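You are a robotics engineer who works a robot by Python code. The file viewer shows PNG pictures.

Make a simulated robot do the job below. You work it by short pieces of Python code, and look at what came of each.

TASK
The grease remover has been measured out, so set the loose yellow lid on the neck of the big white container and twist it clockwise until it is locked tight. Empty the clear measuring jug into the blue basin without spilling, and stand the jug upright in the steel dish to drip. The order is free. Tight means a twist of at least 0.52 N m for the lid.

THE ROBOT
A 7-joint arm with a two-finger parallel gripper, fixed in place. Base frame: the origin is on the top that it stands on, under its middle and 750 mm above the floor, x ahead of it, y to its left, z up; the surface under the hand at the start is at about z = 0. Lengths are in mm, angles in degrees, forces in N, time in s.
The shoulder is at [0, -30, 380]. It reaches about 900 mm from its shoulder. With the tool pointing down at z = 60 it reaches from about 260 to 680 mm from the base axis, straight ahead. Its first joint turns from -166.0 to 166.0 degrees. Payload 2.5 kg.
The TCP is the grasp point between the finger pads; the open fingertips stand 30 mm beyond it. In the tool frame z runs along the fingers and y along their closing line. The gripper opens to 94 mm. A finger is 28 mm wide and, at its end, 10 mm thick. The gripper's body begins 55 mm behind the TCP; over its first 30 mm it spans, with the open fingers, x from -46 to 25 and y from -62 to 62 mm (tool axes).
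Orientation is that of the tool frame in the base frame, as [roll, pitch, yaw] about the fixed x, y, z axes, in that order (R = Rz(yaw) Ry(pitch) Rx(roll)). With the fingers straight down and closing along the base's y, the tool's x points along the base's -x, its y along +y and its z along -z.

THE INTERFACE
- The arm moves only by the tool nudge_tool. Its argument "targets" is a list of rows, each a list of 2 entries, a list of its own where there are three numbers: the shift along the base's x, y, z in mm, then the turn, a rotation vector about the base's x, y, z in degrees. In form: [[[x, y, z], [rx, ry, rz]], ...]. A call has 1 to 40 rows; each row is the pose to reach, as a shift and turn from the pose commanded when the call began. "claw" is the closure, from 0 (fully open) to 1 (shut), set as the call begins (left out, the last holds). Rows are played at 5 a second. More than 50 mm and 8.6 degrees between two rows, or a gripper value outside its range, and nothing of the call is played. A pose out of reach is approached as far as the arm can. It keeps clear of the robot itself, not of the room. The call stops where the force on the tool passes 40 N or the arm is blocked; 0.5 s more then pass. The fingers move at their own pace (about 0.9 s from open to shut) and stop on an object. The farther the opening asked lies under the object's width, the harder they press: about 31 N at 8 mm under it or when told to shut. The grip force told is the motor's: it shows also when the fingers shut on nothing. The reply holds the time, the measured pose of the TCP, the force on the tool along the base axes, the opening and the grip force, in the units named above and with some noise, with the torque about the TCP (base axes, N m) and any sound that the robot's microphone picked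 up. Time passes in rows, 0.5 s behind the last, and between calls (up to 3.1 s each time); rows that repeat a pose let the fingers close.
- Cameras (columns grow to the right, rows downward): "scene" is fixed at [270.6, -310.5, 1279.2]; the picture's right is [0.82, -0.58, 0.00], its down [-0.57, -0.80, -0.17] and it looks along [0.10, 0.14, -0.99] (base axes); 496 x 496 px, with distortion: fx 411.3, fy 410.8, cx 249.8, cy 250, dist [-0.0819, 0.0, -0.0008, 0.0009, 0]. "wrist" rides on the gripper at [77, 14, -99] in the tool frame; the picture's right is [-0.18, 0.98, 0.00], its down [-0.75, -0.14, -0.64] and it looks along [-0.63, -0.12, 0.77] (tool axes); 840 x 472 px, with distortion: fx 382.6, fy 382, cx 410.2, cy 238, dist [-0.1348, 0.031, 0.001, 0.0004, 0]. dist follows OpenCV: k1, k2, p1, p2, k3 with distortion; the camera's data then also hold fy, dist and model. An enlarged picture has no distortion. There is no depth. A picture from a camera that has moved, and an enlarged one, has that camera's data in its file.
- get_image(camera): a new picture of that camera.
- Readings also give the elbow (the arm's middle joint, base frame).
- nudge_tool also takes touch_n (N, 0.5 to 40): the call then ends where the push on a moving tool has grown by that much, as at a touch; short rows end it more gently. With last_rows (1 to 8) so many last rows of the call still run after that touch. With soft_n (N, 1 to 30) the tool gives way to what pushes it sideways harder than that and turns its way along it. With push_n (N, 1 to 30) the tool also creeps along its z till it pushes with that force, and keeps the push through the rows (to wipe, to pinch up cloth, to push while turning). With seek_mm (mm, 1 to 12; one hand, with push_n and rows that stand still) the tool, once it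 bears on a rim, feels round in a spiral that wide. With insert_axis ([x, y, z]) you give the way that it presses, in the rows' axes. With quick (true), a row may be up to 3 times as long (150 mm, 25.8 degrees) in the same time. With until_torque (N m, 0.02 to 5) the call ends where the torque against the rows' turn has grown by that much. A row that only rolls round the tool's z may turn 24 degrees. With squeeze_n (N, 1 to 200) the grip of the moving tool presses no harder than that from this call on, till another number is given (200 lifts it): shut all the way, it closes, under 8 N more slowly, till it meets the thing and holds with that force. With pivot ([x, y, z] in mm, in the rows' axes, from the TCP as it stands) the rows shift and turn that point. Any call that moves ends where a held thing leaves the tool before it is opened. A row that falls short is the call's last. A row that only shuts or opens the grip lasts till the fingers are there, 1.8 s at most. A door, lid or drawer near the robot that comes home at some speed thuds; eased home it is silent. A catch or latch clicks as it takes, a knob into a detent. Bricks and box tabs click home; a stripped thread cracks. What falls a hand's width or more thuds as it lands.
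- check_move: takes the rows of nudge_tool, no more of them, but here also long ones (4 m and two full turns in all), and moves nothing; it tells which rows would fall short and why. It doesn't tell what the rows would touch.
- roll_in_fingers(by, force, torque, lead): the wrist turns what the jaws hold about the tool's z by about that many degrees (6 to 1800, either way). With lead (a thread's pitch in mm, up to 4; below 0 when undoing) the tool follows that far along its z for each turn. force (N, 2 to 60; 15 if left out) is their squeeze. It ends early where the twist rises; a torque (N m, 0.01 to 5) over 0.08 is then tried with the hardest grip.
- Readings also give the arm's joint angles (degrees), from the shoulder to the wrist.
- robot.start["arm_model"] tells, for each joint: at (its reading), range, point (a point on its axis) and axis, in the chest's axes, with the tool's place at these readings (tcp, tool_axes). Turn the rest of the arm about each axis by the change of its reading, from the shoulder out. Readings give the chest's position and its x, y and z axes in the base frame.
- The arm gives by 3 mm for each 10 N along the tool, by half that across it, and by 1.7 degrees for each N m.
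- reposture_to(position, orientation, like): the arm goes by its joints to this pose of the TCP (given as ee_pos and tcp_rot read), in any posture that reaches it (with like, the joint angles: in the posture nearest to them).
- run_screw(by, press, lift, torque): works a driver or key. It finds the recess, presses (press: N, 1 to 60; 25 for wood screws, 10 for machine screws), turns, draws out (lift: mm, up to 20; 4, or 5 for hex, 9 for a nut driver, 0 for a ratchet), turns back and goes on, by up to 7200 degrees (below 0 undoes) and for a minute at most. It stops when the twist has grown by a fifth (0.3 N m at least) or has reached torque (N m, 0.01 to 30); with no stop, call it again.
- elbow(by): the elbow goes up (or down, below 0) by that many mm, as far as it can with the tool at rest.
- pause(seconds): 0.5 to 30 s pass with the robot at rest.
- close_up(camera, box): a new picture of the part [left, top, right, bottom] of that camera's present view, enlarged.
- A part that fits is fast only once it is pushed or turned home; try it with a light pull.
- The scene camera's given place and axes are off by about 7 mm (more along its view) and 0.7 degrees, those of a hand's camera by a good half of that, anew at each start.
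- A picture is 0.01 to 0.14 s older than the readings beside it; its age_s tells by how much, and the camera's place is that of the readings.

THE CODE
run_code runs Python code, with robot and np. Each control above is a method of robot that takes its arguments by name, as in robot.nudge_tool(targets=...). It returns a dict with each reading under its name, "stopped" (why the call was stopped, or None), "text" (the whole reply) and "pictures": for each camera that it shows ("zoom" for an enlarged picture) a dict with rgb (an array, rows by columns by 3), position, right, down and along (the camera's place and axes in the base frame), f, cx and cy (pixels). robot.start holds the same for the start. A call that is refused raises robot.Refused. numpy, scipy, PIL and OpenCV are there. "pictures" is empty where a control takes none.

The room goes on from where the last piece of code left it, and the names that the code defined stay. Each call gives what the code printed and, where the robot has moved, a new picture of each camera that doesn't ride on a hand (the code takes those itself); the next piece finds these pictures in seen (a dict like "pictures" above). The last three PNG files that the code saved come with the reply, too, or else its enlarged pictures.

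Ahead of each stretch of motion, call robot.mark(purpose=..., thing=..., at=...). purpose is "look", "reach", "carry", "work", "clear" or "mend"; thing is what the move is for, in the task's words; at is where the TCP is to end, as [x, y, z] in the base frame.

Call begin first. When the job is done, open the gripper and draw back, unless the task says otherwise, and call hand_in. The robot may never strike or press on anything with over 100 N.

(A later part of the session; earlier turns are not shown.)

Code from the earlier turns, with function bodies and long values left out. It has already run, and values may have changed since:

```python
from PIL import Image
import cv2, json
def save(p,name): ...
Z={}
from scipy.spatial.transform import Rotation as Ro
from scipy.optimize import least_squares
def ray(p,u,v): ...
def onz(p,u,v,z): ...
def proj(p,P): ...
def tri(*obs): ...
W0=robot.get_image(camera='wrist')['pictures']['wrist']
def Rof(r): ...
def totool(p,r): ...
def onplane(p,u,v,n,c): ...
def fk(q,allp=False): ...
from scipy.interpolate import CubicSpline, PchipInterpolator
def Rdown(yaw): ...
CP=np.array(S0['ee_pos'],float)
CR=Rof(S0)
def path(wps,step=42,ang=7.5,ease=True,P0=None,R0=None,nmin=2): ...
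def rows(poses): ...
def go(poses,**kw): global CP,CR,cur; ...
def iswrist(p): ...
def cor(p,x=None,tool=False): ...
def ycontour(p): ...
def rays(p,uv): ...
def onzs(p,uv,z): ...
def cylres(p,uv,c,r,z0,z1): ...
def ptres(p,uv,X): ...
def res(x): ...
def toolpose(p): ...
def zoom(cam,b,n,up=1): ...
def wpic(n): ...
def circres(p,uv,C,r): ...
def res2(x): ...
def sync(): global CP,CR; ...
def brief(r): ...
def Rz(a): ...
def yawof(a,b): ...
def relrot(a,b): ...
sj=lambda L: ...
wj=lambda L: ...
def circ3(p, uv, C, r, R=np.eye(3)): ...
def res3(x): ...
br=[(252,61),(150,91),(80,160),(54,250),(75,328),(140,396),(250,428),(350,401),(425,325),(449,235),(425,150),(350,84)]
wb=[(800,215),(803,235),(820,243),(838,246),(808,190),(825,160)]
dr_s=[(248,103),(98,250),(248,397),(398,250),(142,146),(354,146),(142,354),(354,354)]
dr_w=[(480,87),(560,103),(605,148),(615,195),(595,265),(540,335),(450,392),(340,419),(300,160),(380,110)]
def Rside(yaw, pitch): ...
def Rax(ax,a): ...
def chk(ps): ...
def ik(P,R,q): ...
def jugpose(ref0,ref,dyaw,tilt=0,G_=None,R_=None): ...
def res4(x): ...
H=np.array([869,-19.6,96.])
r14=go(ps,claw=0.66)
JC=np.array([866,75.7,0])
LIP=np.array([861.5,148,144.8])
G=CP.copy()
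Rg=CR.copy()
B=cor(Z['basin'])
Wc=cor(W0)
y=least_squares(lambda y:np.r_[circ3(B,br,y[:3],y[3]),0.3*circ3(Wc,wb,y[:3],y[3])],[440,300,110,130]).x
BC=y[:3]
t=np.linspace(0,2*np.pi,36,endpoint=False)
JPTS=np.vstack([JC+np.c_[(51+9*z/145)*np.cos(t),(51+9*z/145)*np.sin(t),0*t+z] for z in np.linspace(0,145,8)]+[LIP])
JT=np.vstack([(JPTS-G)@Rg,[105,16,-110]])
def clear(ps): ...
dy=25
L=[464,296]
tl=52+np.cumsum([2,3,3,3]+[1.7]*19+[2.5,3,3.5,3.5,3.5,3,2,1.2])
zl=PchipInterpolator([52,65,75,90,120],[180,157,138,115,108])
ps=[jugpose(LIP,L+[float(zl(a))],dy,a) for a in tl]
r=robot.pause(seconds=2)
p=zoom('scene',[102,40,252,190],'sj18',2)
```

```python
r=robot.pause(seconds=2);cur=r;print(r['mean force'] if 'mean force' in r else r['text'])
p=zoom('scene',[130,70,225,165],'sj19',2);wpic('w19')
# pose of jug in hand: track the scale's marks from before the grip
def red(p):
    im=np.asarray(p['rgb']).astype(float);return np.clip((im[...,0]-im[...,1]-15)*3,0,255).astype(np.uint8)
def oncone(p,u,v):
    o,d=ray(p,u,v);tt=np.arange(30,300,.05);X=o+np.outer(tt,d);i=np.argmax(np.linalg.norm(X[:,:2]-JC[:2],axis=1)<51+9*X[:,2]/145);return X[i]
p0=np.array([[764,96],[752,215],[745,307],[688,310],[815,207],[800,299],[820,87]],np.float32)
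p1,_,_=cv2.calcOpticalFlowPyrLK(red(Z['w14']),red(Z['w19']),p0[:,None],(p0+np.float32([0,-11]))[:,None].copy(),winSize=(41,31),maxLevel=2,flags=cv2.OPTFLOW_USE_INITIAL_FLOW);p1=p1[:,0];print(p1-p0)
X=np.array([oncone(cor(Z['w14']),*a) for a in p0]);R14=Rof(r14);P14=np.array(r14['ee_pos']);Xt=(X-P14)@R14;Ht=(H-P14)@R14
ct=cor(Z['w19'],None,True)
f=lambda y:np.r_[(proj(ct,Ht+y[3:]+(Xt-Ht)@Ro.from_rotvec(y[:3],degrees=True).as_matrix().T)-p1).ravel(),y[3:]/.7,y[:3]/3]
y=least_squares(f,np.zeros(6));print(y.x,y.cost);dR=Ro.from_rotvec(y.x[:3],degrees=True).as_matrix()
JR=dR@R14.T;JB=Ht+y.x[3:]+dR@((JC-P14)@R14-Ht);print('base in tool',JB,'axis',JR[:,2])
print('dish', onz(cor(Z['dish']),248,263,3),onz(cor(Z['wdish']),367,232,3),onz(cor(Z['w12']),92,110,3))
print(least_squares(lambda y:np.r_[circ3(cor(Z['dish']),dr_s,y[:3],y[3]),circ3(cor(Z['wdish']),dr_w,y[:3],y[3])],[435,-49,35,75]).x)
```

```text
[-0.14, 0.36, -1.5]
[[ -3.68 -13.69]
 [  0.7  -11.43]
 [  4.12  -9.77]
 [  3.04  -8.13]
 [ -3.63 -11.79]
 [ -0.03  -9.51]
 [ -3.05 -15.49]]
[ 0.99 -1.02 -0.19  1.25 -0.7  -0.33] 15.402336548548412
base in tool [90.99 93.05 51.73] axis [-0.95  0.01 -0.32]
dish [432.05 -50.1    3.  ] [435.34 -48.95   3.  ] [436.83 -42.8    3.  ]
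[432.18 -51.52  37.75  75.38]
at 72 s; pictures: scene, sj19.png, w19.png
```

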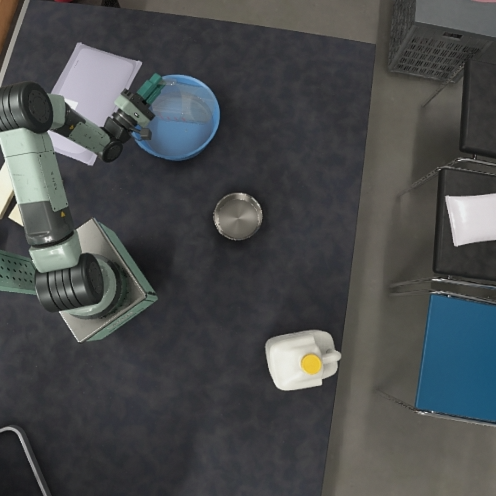

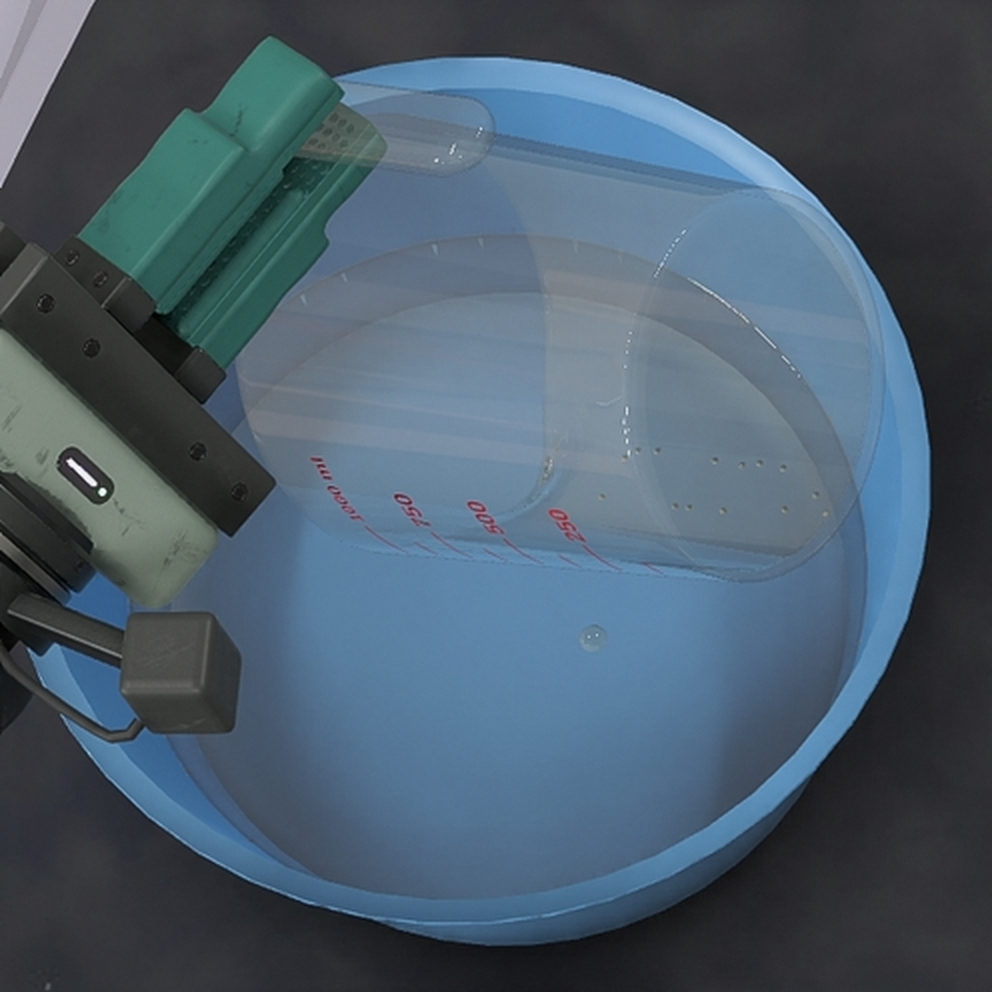

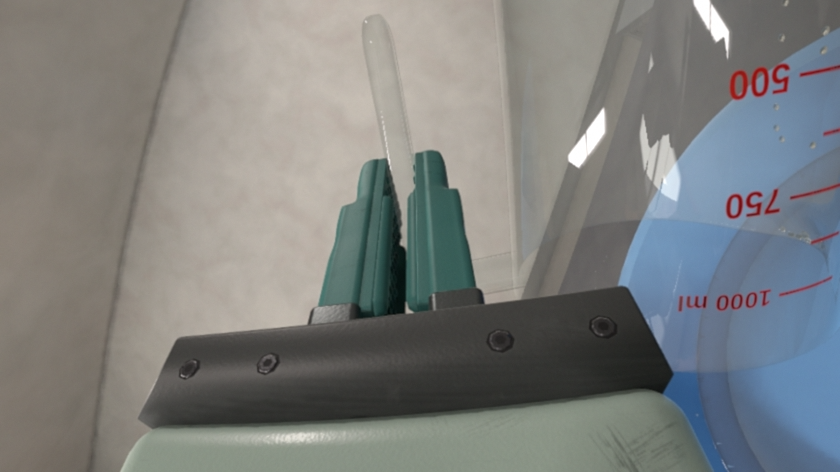

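```python
def stand(base,dyaw):
    R=Rz(dyaw)@JR.T;return np.array(base,float)-R@JB,R
D=np.array([433.8,-49.3])
ps=path([jugpose(LIP,L+[130],dy,90),jugpose(LIP,[464,290,195],dy,55),jugpose(LIP,[452,215,245],26,18),stand([440,-10,95],27),stand([*D,58],27)],step=32,ang=7,ease=3)
print(clear(ps));print([round((P+JT@R.T)[:,2].min()) for P,R in ps]);chk(ps)
robot.mark(purpose='carry',thing='clear measuring jug',at=stand([*D,3],27)[0].round(1).tolist())
r20=go(ps)
P=np.array(r20['ee_pos']);R=Rof(r20);print('base',P+R@JB,'axis',(R@JR[:,2]).round(3).tolist())
p=zoom('scene',[190,160,290,260],'sj20',2)
```

```text
[ 85.  80.  73.  66.  61.  57.  53.  50.  49.  46.  43.  39.  34.  30.  31.  38.  54.  73.  93. 115. 137. 158. 171. 176.]
[109, 111, 115, 121, 129, 138, 138, 133, 131, 130, 128, 124, 119, 115, 113, 112, 109, 108, 105, 102, 96, 78, 64, 58]
every row is in reach
24 rows; clock: 77.2
ee_pos: [463.0, -142.3, 158.8]
tcp_rot: [177.9, 71.5, -151.6]
force: [-0.8, -0.6, -1.3]
moment: [-0.14, -0.05, 0.0]
opening: 9.4
grasp_force: 31.0
joint angles: [23.5, 58.2, -13.3, 123.2, -62.4, -81.8, 5.6]
elbow: [297.7, -170.7, 542.4]
joints allow a turn about the tool's z of: [360.0, -200.0]
chest position: [-0.5, -0.2, 379.5]
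chest axes: [[1.0, 0.0, 0.0], [0.0, 1.0, 0.0], [0.0, 0.0, 1.0]]
base [432.76 -50.79  57.19] axis [-0.006, -0.001, 1.0]
at 77 s; pictures: scene, sj20.png
```

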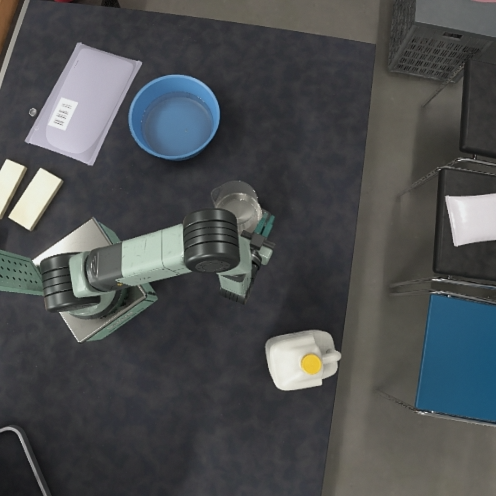

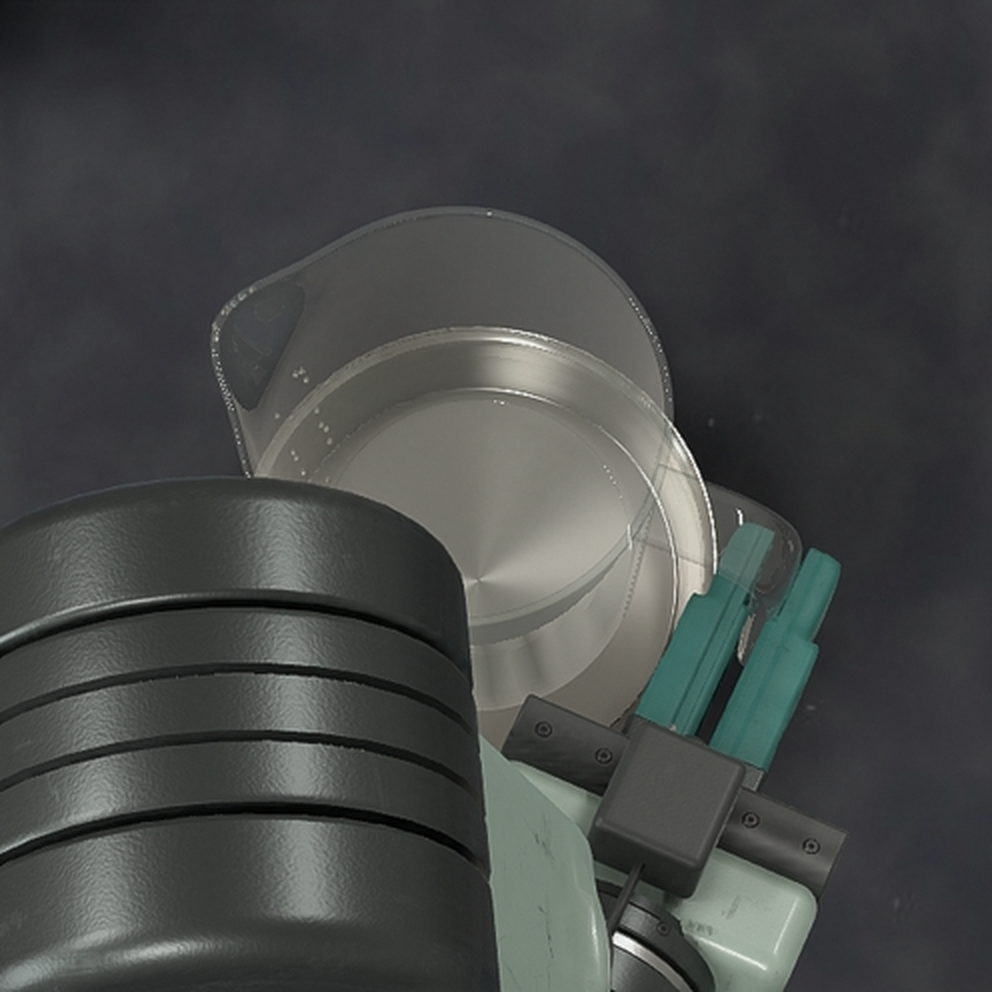

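```python
S=cor(Z['sj20'])
yb=least_squares(lambda y:circres(S,sj([(480,711),(560,690),(620,630),(641,550),(625,478),(480,388),(400,408)]),np.r_[y[:2],58],y[2]),[433,-50,51]).x
yr=least_squares(lambda y:circres(S,sj([(455,206),(560,233),(640,303),(672,410),(640,540),(560,620),(480,644),(244,460)]),np.r_[y[:2],202],y[2]),[433,-50,60]).x
dc=onz(S,*sj((478,581)),3);print(yb,yr,dc)
if np.linalg.norm(yb[:2]-dc[:2])<6:
    off=(dc[:2]-yb[:2]);T=D+off
    r=go(path([stand([*T,14],27)],step=14,ease=2))
    r21=go(path([stand([*T,-3],27)],step=2.2,ease=False),touch_n=2.5)
    P=np.array(r21['ee_pos']);R=Rof(r21);print('base',P+R@JB,'axis',(R@JR[:,2]).round(3).tolist())
    p=zoom('scene',[190,160,290,260],'sj21',2);wpic('w21')
```

```text
[430.93 -53.17  51.11] [428.66 -51.95  60.69] [432.23 -50.36   3.  ]
5 rows; clock: 78.6
ee_pos: [465.8, -138.3, 116.5]
tcp_rot: [175.0, 71.6, -154.6]
force: [0.6, -0.7, 2.9]
moment: [0.31, -0.03, -0.04]
opening: 9.4
grasp_force: 31.4
joint angles: [23.3, 65.2, -12.5, 119.2, -60.3, -83.4, 4.1]
elbow: [314.7, -176.5, 497.1]
joints allow a turn about the tool's z of: [360.0, -200.0]
chest position: [-0.5, -0.2, 379.5]
chest axes: [[1.0, 0.0, 0.0], [0.0, 1.0, 0.0], [0.0, 0.0, 1.0]]
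8 rows; clock: 79.7
ee_pos: [465.6, -137.8, 116.0]
tcp_rot: [174.4, 71.5, -155.0]
force: [0.9, -0.5, 0.7]
moment: [0.09, -0.02, -0.03]
opening: 9.4
grasp_force: 30.9
joint angles: [23.3, 65.2, -12.4, 119.2, -60.3, -83.3, 4.2]
elbow: [314.7, -176.5, 497.1]
joints allow a turn about the tool's z of: [360.0, -200.0]
chest position: [-0.5, -0.2, 379.5]
chest axes: [[1.0, 0.0, 0.0], [0.0, 1.0, 0.0], [0.0, 0.0, 1.0]]
stopped in row 3: the force on the tool changed by as much as was asked; the commanded pose now lies on the row's line, as far along as the tool got
base [434.61 -44.51  16.26] axis [0.003, -0.018, 1.0]
at 80 s; pictures: scene, sj21.png, w21.png
```

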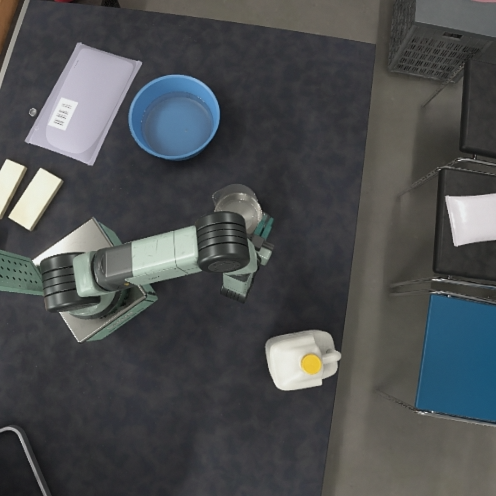

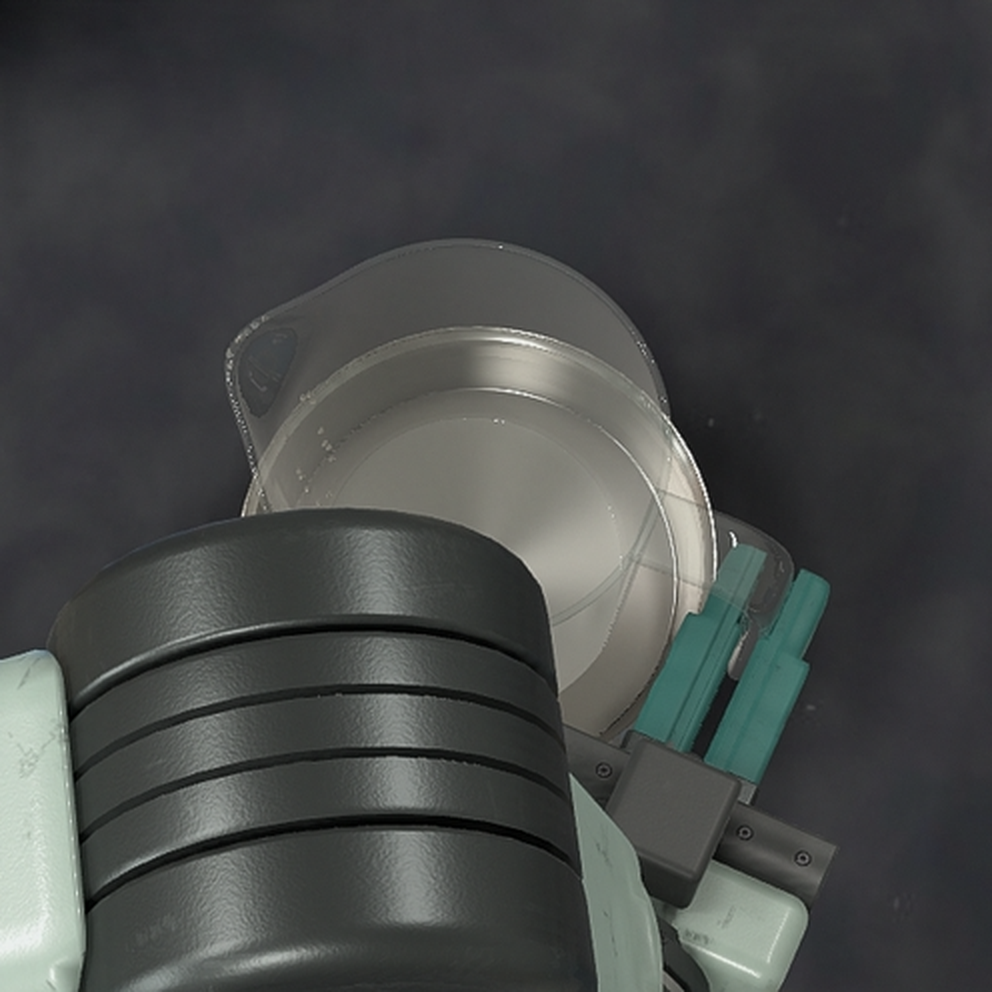

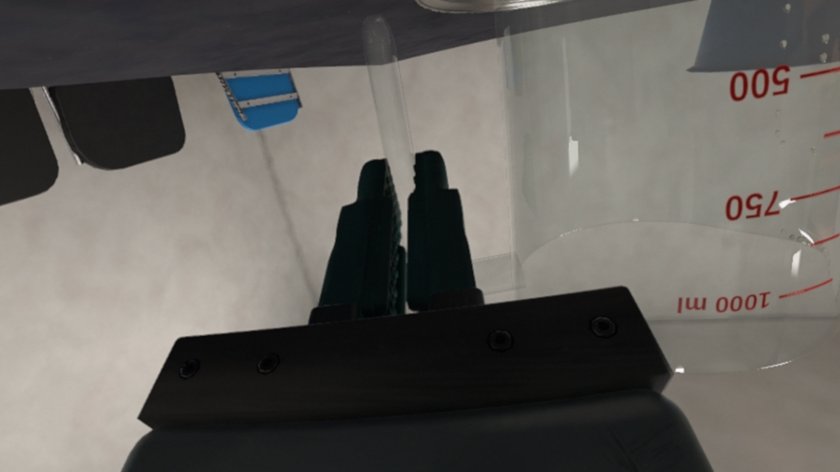

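```python
p=zoom('wrist',[380,0,620,110],'wd21')
W=cor(Z['w21'])
for z in (38,45,52): 
    q=proj(W,np.c_[432+75*np.cos(t),-52+75*np.sin(t),0*t+z]);print(z,q[np.argmin(q[:,0])],q[np.argmax(q[:,1])])
im=np.asarray(Z['w12']['rgb']).astype(np.uint8)[50:190,10:150];Image.fromarray(im).resize((840,840),Image.BICUBIC).save('d12.png')
im=np.asarray(Z['wdish']['rgb']).astype(float);Image.fromarray((np.clip(im/90,0,1)*255).astype(np.uint8)).save('wdish_e.png')
S=cor(Z['sj21'])
print(least_squares(lambda y:circres(S,sj([(480,417),(560,440),(615,500),(630,575),(610,645),(565,692),(400,435),(345,490)]),np.r_[y[:2],17],y[2]),[433,-50,51]).x, onz(S,*sj((478,581)),17))
print(least_squares(lambda y:circres(S,sj([(470,238),(570,268),(645,345),(670,420),(640,555),(560,622)]),np.r_[y[:2],162],y[2]),[433,-50,60]).x)
```

```text
38 [408.01 -14.58] [472.92   4.52]
45 [412.45   7.71] [456.98  20.97]
52 [416.8   29.71] [443.83  37.68]
[432.79 -49.19  49.42] [430.49 -53.24  17.  ]
[432.14 -47.18  59.9 ]
at 80 s; pictures: wd21.png, d12.png, wdish_e.png
```

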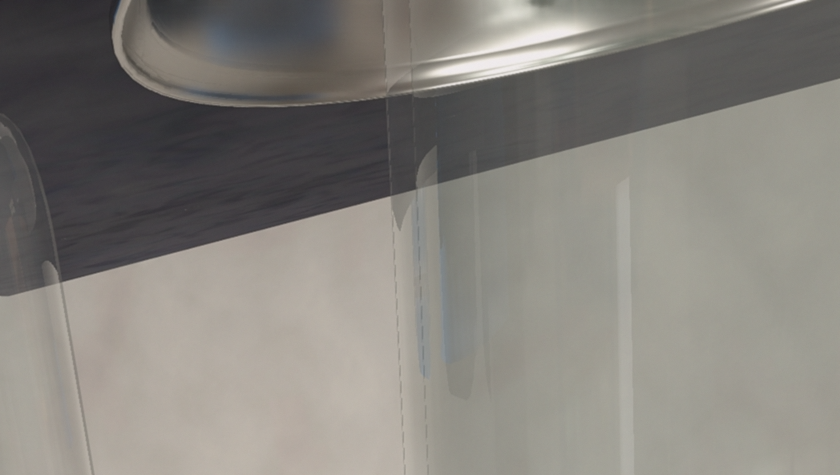

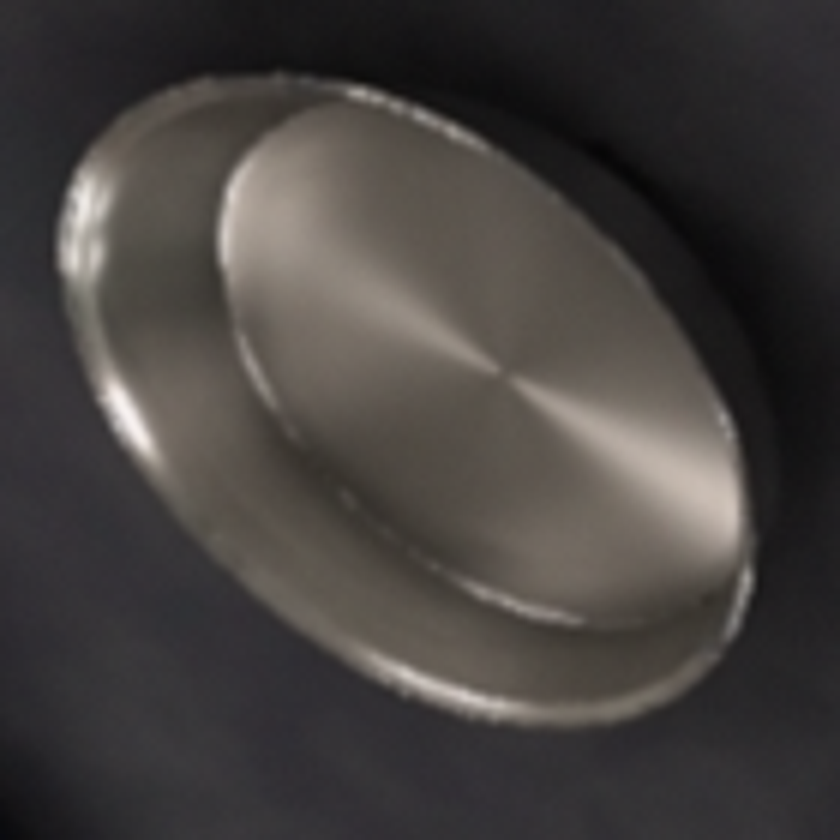

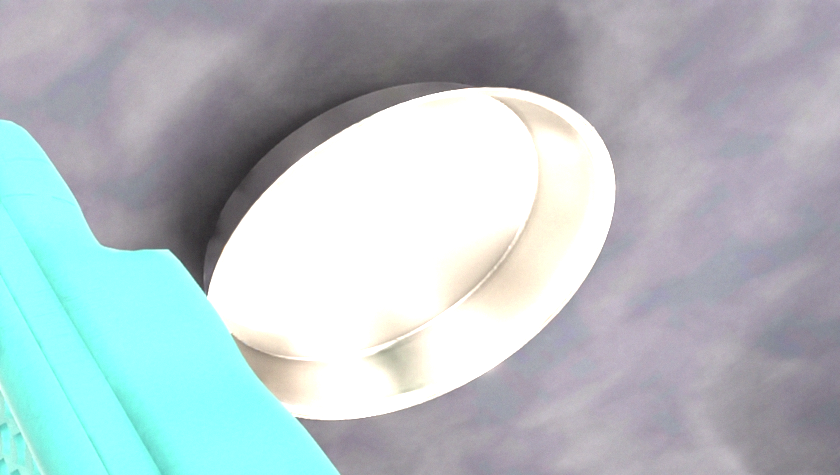

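```python
W=cor(Z['wdish'])
fl_w=[(490,97),(525,128),(537,175),(520,235),(470,295),(400,340),(320,358),(270,354)]
ob_w=[(204,275),(213,228),(237,185),(300,126),(370,92),(430,82),(460,84)]
d12=lambda L:(np.array(L,float)+.5)/6-.5+[10,50]
for W,rim,flo,ob,cen in [(W,dr_w,fl_w,ob_w,(367,232)),(cor(Z['w12']),d12([(57,250),(110,125),(240,73),(400,97),(560,195),(700,370),(753,570),(690,690),(560,728),(380,680),(200,535),(100,400)]),d12([(222,235),(250,140),(250,370),(345,497),(470,590),(600,628),(700,610)]),d12([(600,160),(700,265),(775,450)]),d12((503,374)))]:
    f=lambda y:np.r_[circ3(W,rim,np.r_[y[:2],41],y[2]),circ3(W,flo,np.r_[y[:2],y[3]],y[4]),circ3(W,ob,np.r_[y[:2],0],y[5]),ptres(W,cen,np.r_[y[:2],y[6]])]
    y=least_squares(f,[432,-50,75,5,62,65,5]);print(y.x,np.abs(y.fun).max())
r=robot.pause(seconds=1);cur=r;print(r['text'])
```

```text
[430.27 -53.04  74.78  11.32  63.02  59.87  10.36] 2.2922499232636735
[433.45 -50.72  75.73  10.72  65.31  56.95  11.28] 1.433053369187524
clock: 80.7
ee_pos: [466.8, -138.8, 116.7]
tcp_rot: [175.0, 71.7, -154.3]
force: [-0.2, 1.1, 1.2]
mean force: [0.04, 0.06, 1.42]
moment: [0.32, 0.01, 0.02]
opening: 9.4
grasp_force: 31.0
joint angles: [23.3, 65.2, -12.4, 119.3, -60.2, -83.3, 3.9]
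elbow: [314.7, -176.5, 497.1]
chest position: [-0.5, -0.2, 379.5]
chest axes: [[1.0, 0.0, 0.0], [0.0, 1.0, 0.0], [0.0, 0.0, 1.0]]
at 81 s; pictures: scene
```

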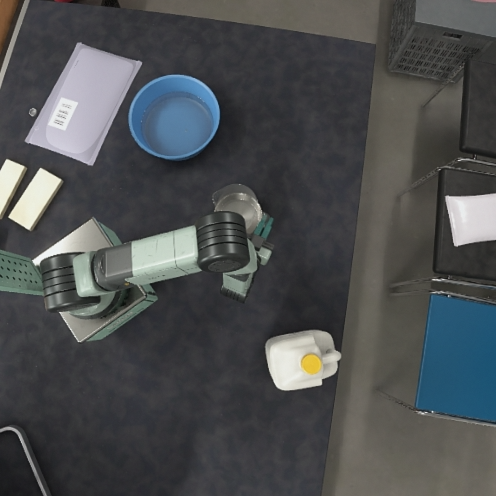

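```python
r22=go([(CP+[-0.8,-1.8,0],CR)]+[(CP+[-1.5,-3.5,0],CR)]*3)
p=zoom('scene',[190,160,290,260],'sj22',2)
```

```text
4 rows; clock: 81.5
ee_pos: [463.7, -140.6, 115.3]
tcp_rot: [174.9, 71.8, -154.7]
force: [1.3, -0.1, 1.6]
mean force: [0.51, -0.09, 1.76]
moment: [0.36, 0.02, -0.07]
opening: 9.4
grasp_force: 31.0
joint angles: [23.7, 65.3, -12.5, 119.3, -60.5, -83.6, 3.9]
elbow: [312.3, -176.9, 502.6]
joints allow a turn about the tool's z of: [360.0, -200.0]
chest position: [-0.5, -0.2, 379.5]
chest axes: [[1.0, 0.0, 0.0], [0.0, 1.0, 0.0], [0.0, 0.0, 1.0]]
at 82 s; pictures: scene, sj22.png
```

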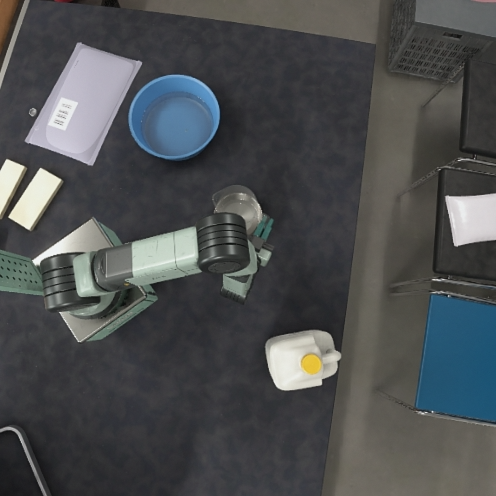

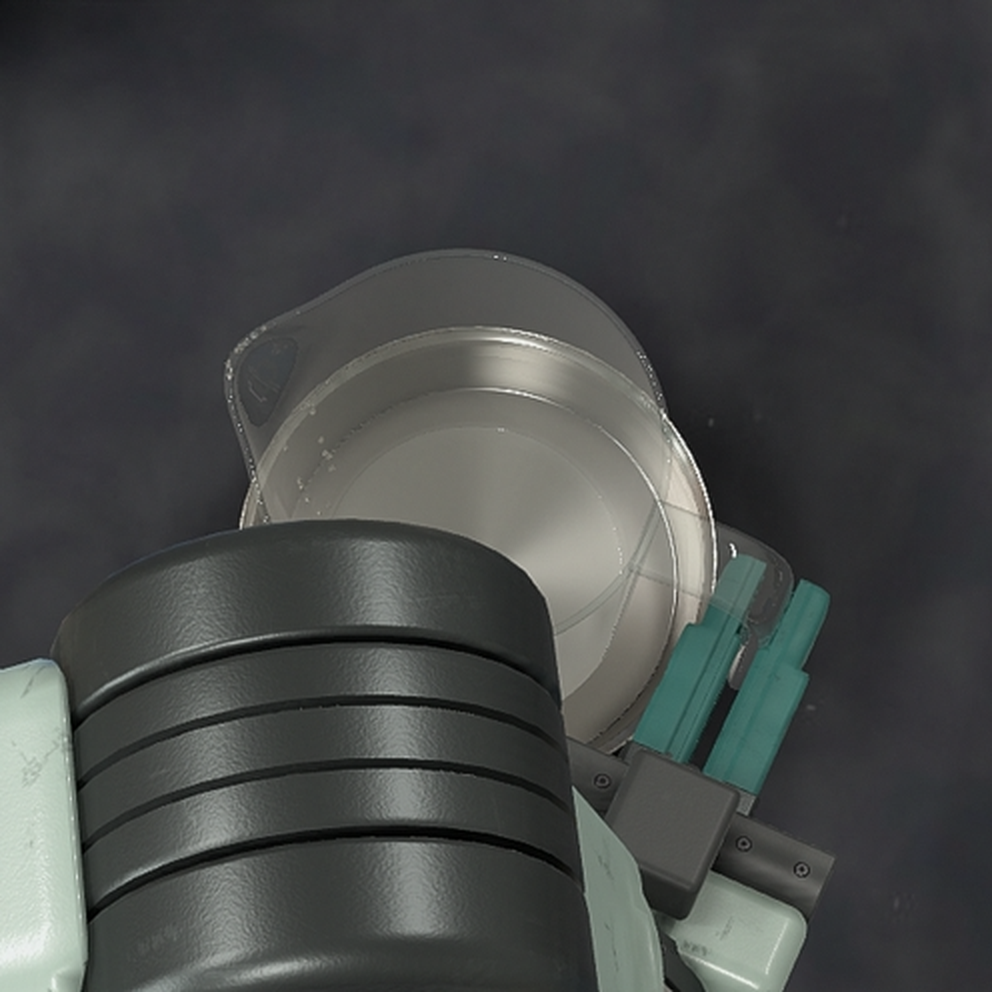

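```python
a=CR[:,2].copy();side=-CR[:,1]
E=CP-75*a+35*side+[0,0,110]
ps=path([(CP-48*a,CR),(CP-72*a+12*side+[0,0,35],CR),(E,Rz(-8)@CR)],step=24,ease=2.5);chk(ps);print(E)
robot.mark(purpose='clear',thing='clear measuring jug',at=E.round(1).tolist())
r=go([(CP,CR)],claw=0.68)
r23=go(ps)
wpic('w23');zoom('scene',[190,160,290,260],'sj23',2);zoom('scene',[250,290,360,400],'cont23')
```

```text
every row is in reach
[ 420.7  -208.05  248.6 ]
1 rows; clock: 82.3
ee_pos: [463.4, -140.5, 115.9]
tcp_rot: [177.1, 71.5, -152.7]
force: [-0.1, 0.2, -0.1]
mean force: [0.07, -0.07, 1.25]
moment: [-0.03, -0.01, 0.03]
opening: 30.5
grasp_force: 0.0
joint angles: [23.5, 65.3, -12.6, 119.4, -60.2, -83.5, 3.2]
elbow: [314.3, -175.6, 499.0]
joints allow a turn about the tool's z of: [360.0, -200.0]
chest position: [-0.5, -0.2, 379.5]
chest axes: [[1.0, 0.0, 0.0], [0.0, 1.0, 0.0], [0.0, 0.0, 1.0]]
10 rows; clock: 84.7
ee_pos: [419.4, -206.0, 248.4]
tcp_rot: [177.2, 71.2, -160.1]
force: [-0.9, 0.1, -0.5]
moment: [-0.01, 0.0, -0.01]
opening: 30.5
grasp_force: 0.1
joint angles: [27.4, 43.7, -21.8, 131.3, -68.4, -82.2, 13.6]
elbow: [239.8, -169.2, 621.3]
joints allow a turn about the tool's z of: [160.0, -200.0]
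chest position: [-0.5, -0.2, 379.5]
chest axes: [[1.0, 0.0, 0.0], [0.0, 1.0, 0.0], [0.0, 0.0, 1.0]]
at 85 s; pictures: scene, w23.png, sj23.png, cont23.png
```

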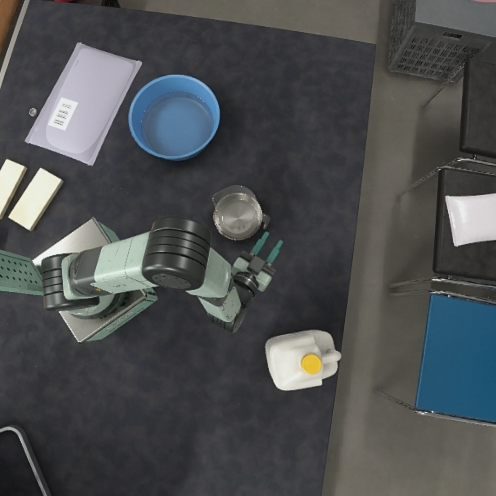

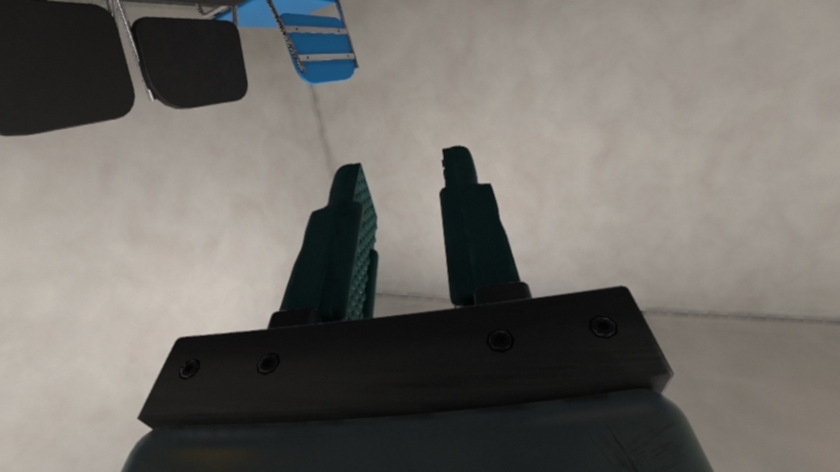

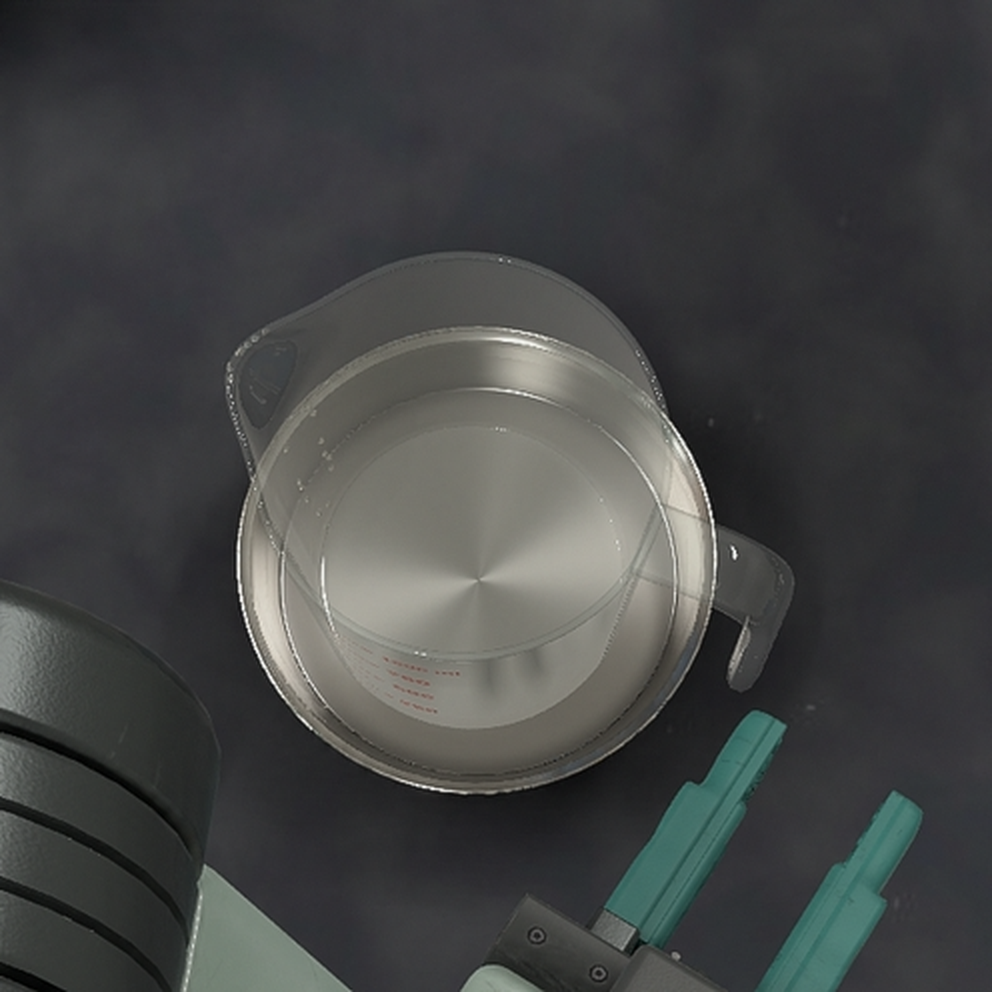

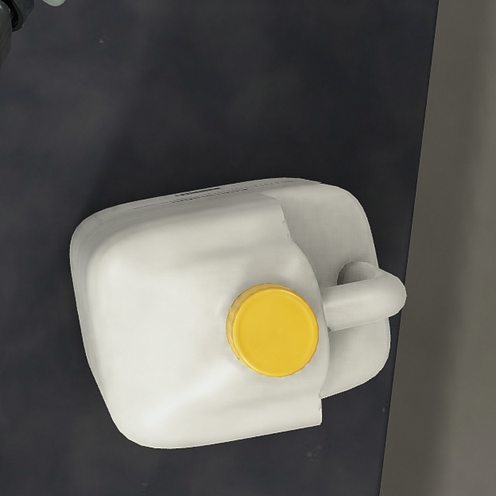

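```python
E=CP+[0,-10,70]
robot.mark(purpose='clear',thing='clear measuring jug',at=E.round(1).tolist())
r=go(path([(E,CR)],step=28,ease=2),claw=0.0)
zoom('scene',[100,45,260,205],'fin_b',2)
```

```text
4 rows; clock: 85.9
ee_pos: [419.2, -216.1, 317.4]
tcp_rot: [177.1, 71.3, -160.4]
force: [0.5, 0.0, 0.7]
moment: [0.02, -0.01, 0.01]
opening: 94.1
grasp_force: 0.0
joint angles: [26.7, 32.1, -24.2, 131.2, -74.3, -77.4, 23.8]
elbow: [191.3, -144.3, 671.0]
joints allow a turn about the tool's z of: [150.0, -200.0]
chest position: [-0.5, -0.2, 379.5]
chest axes: [[1.0, 0.0, 0.0], [0.0, 1.0, 0.0], [0.0, 0.0, 1.0]]
at 86 s; pictures: scene, fin_b.png
```

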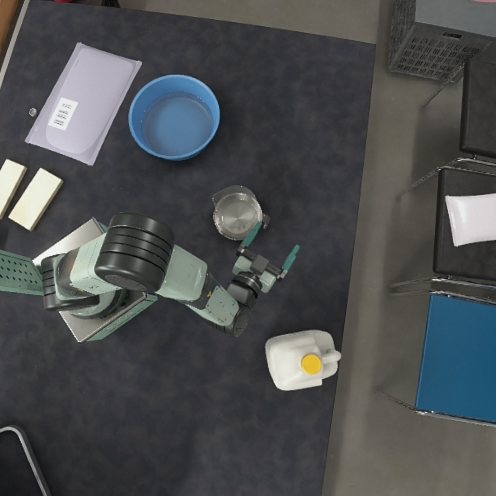

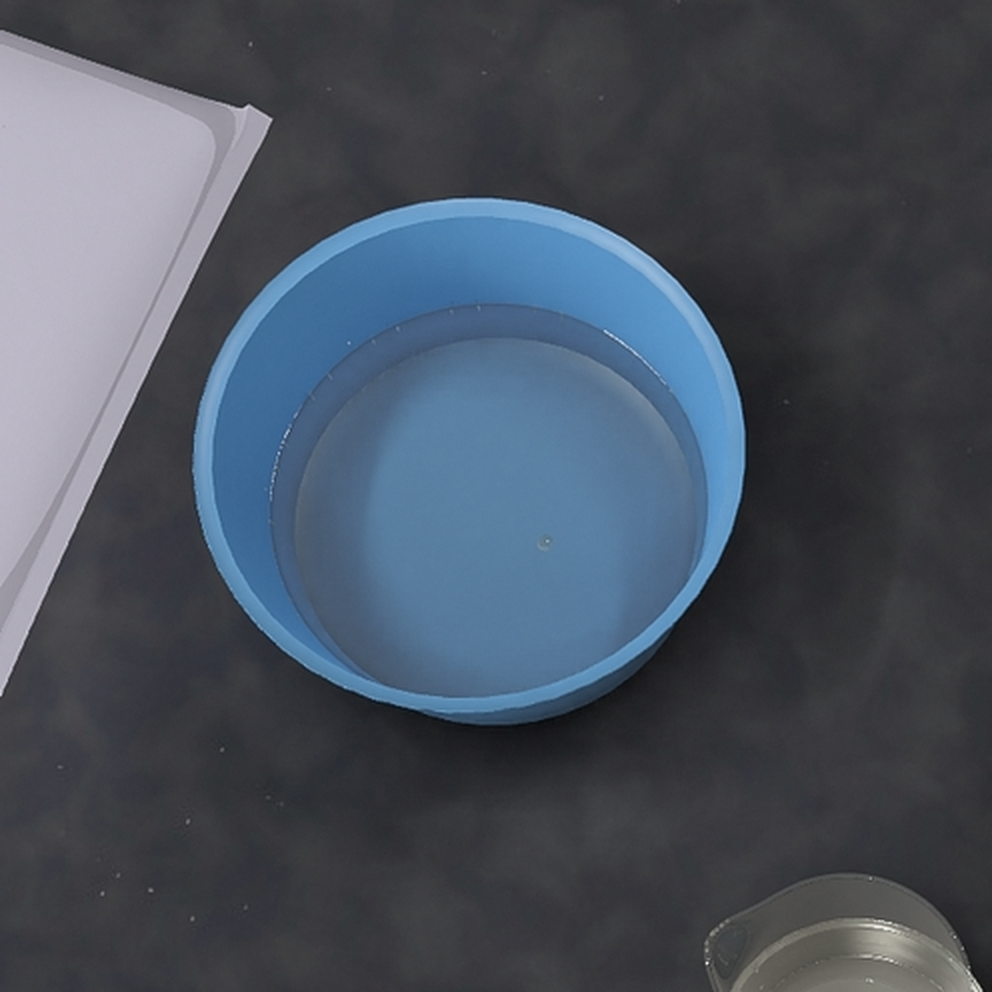

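Request:
hand_in()

```text
Handed in.
```

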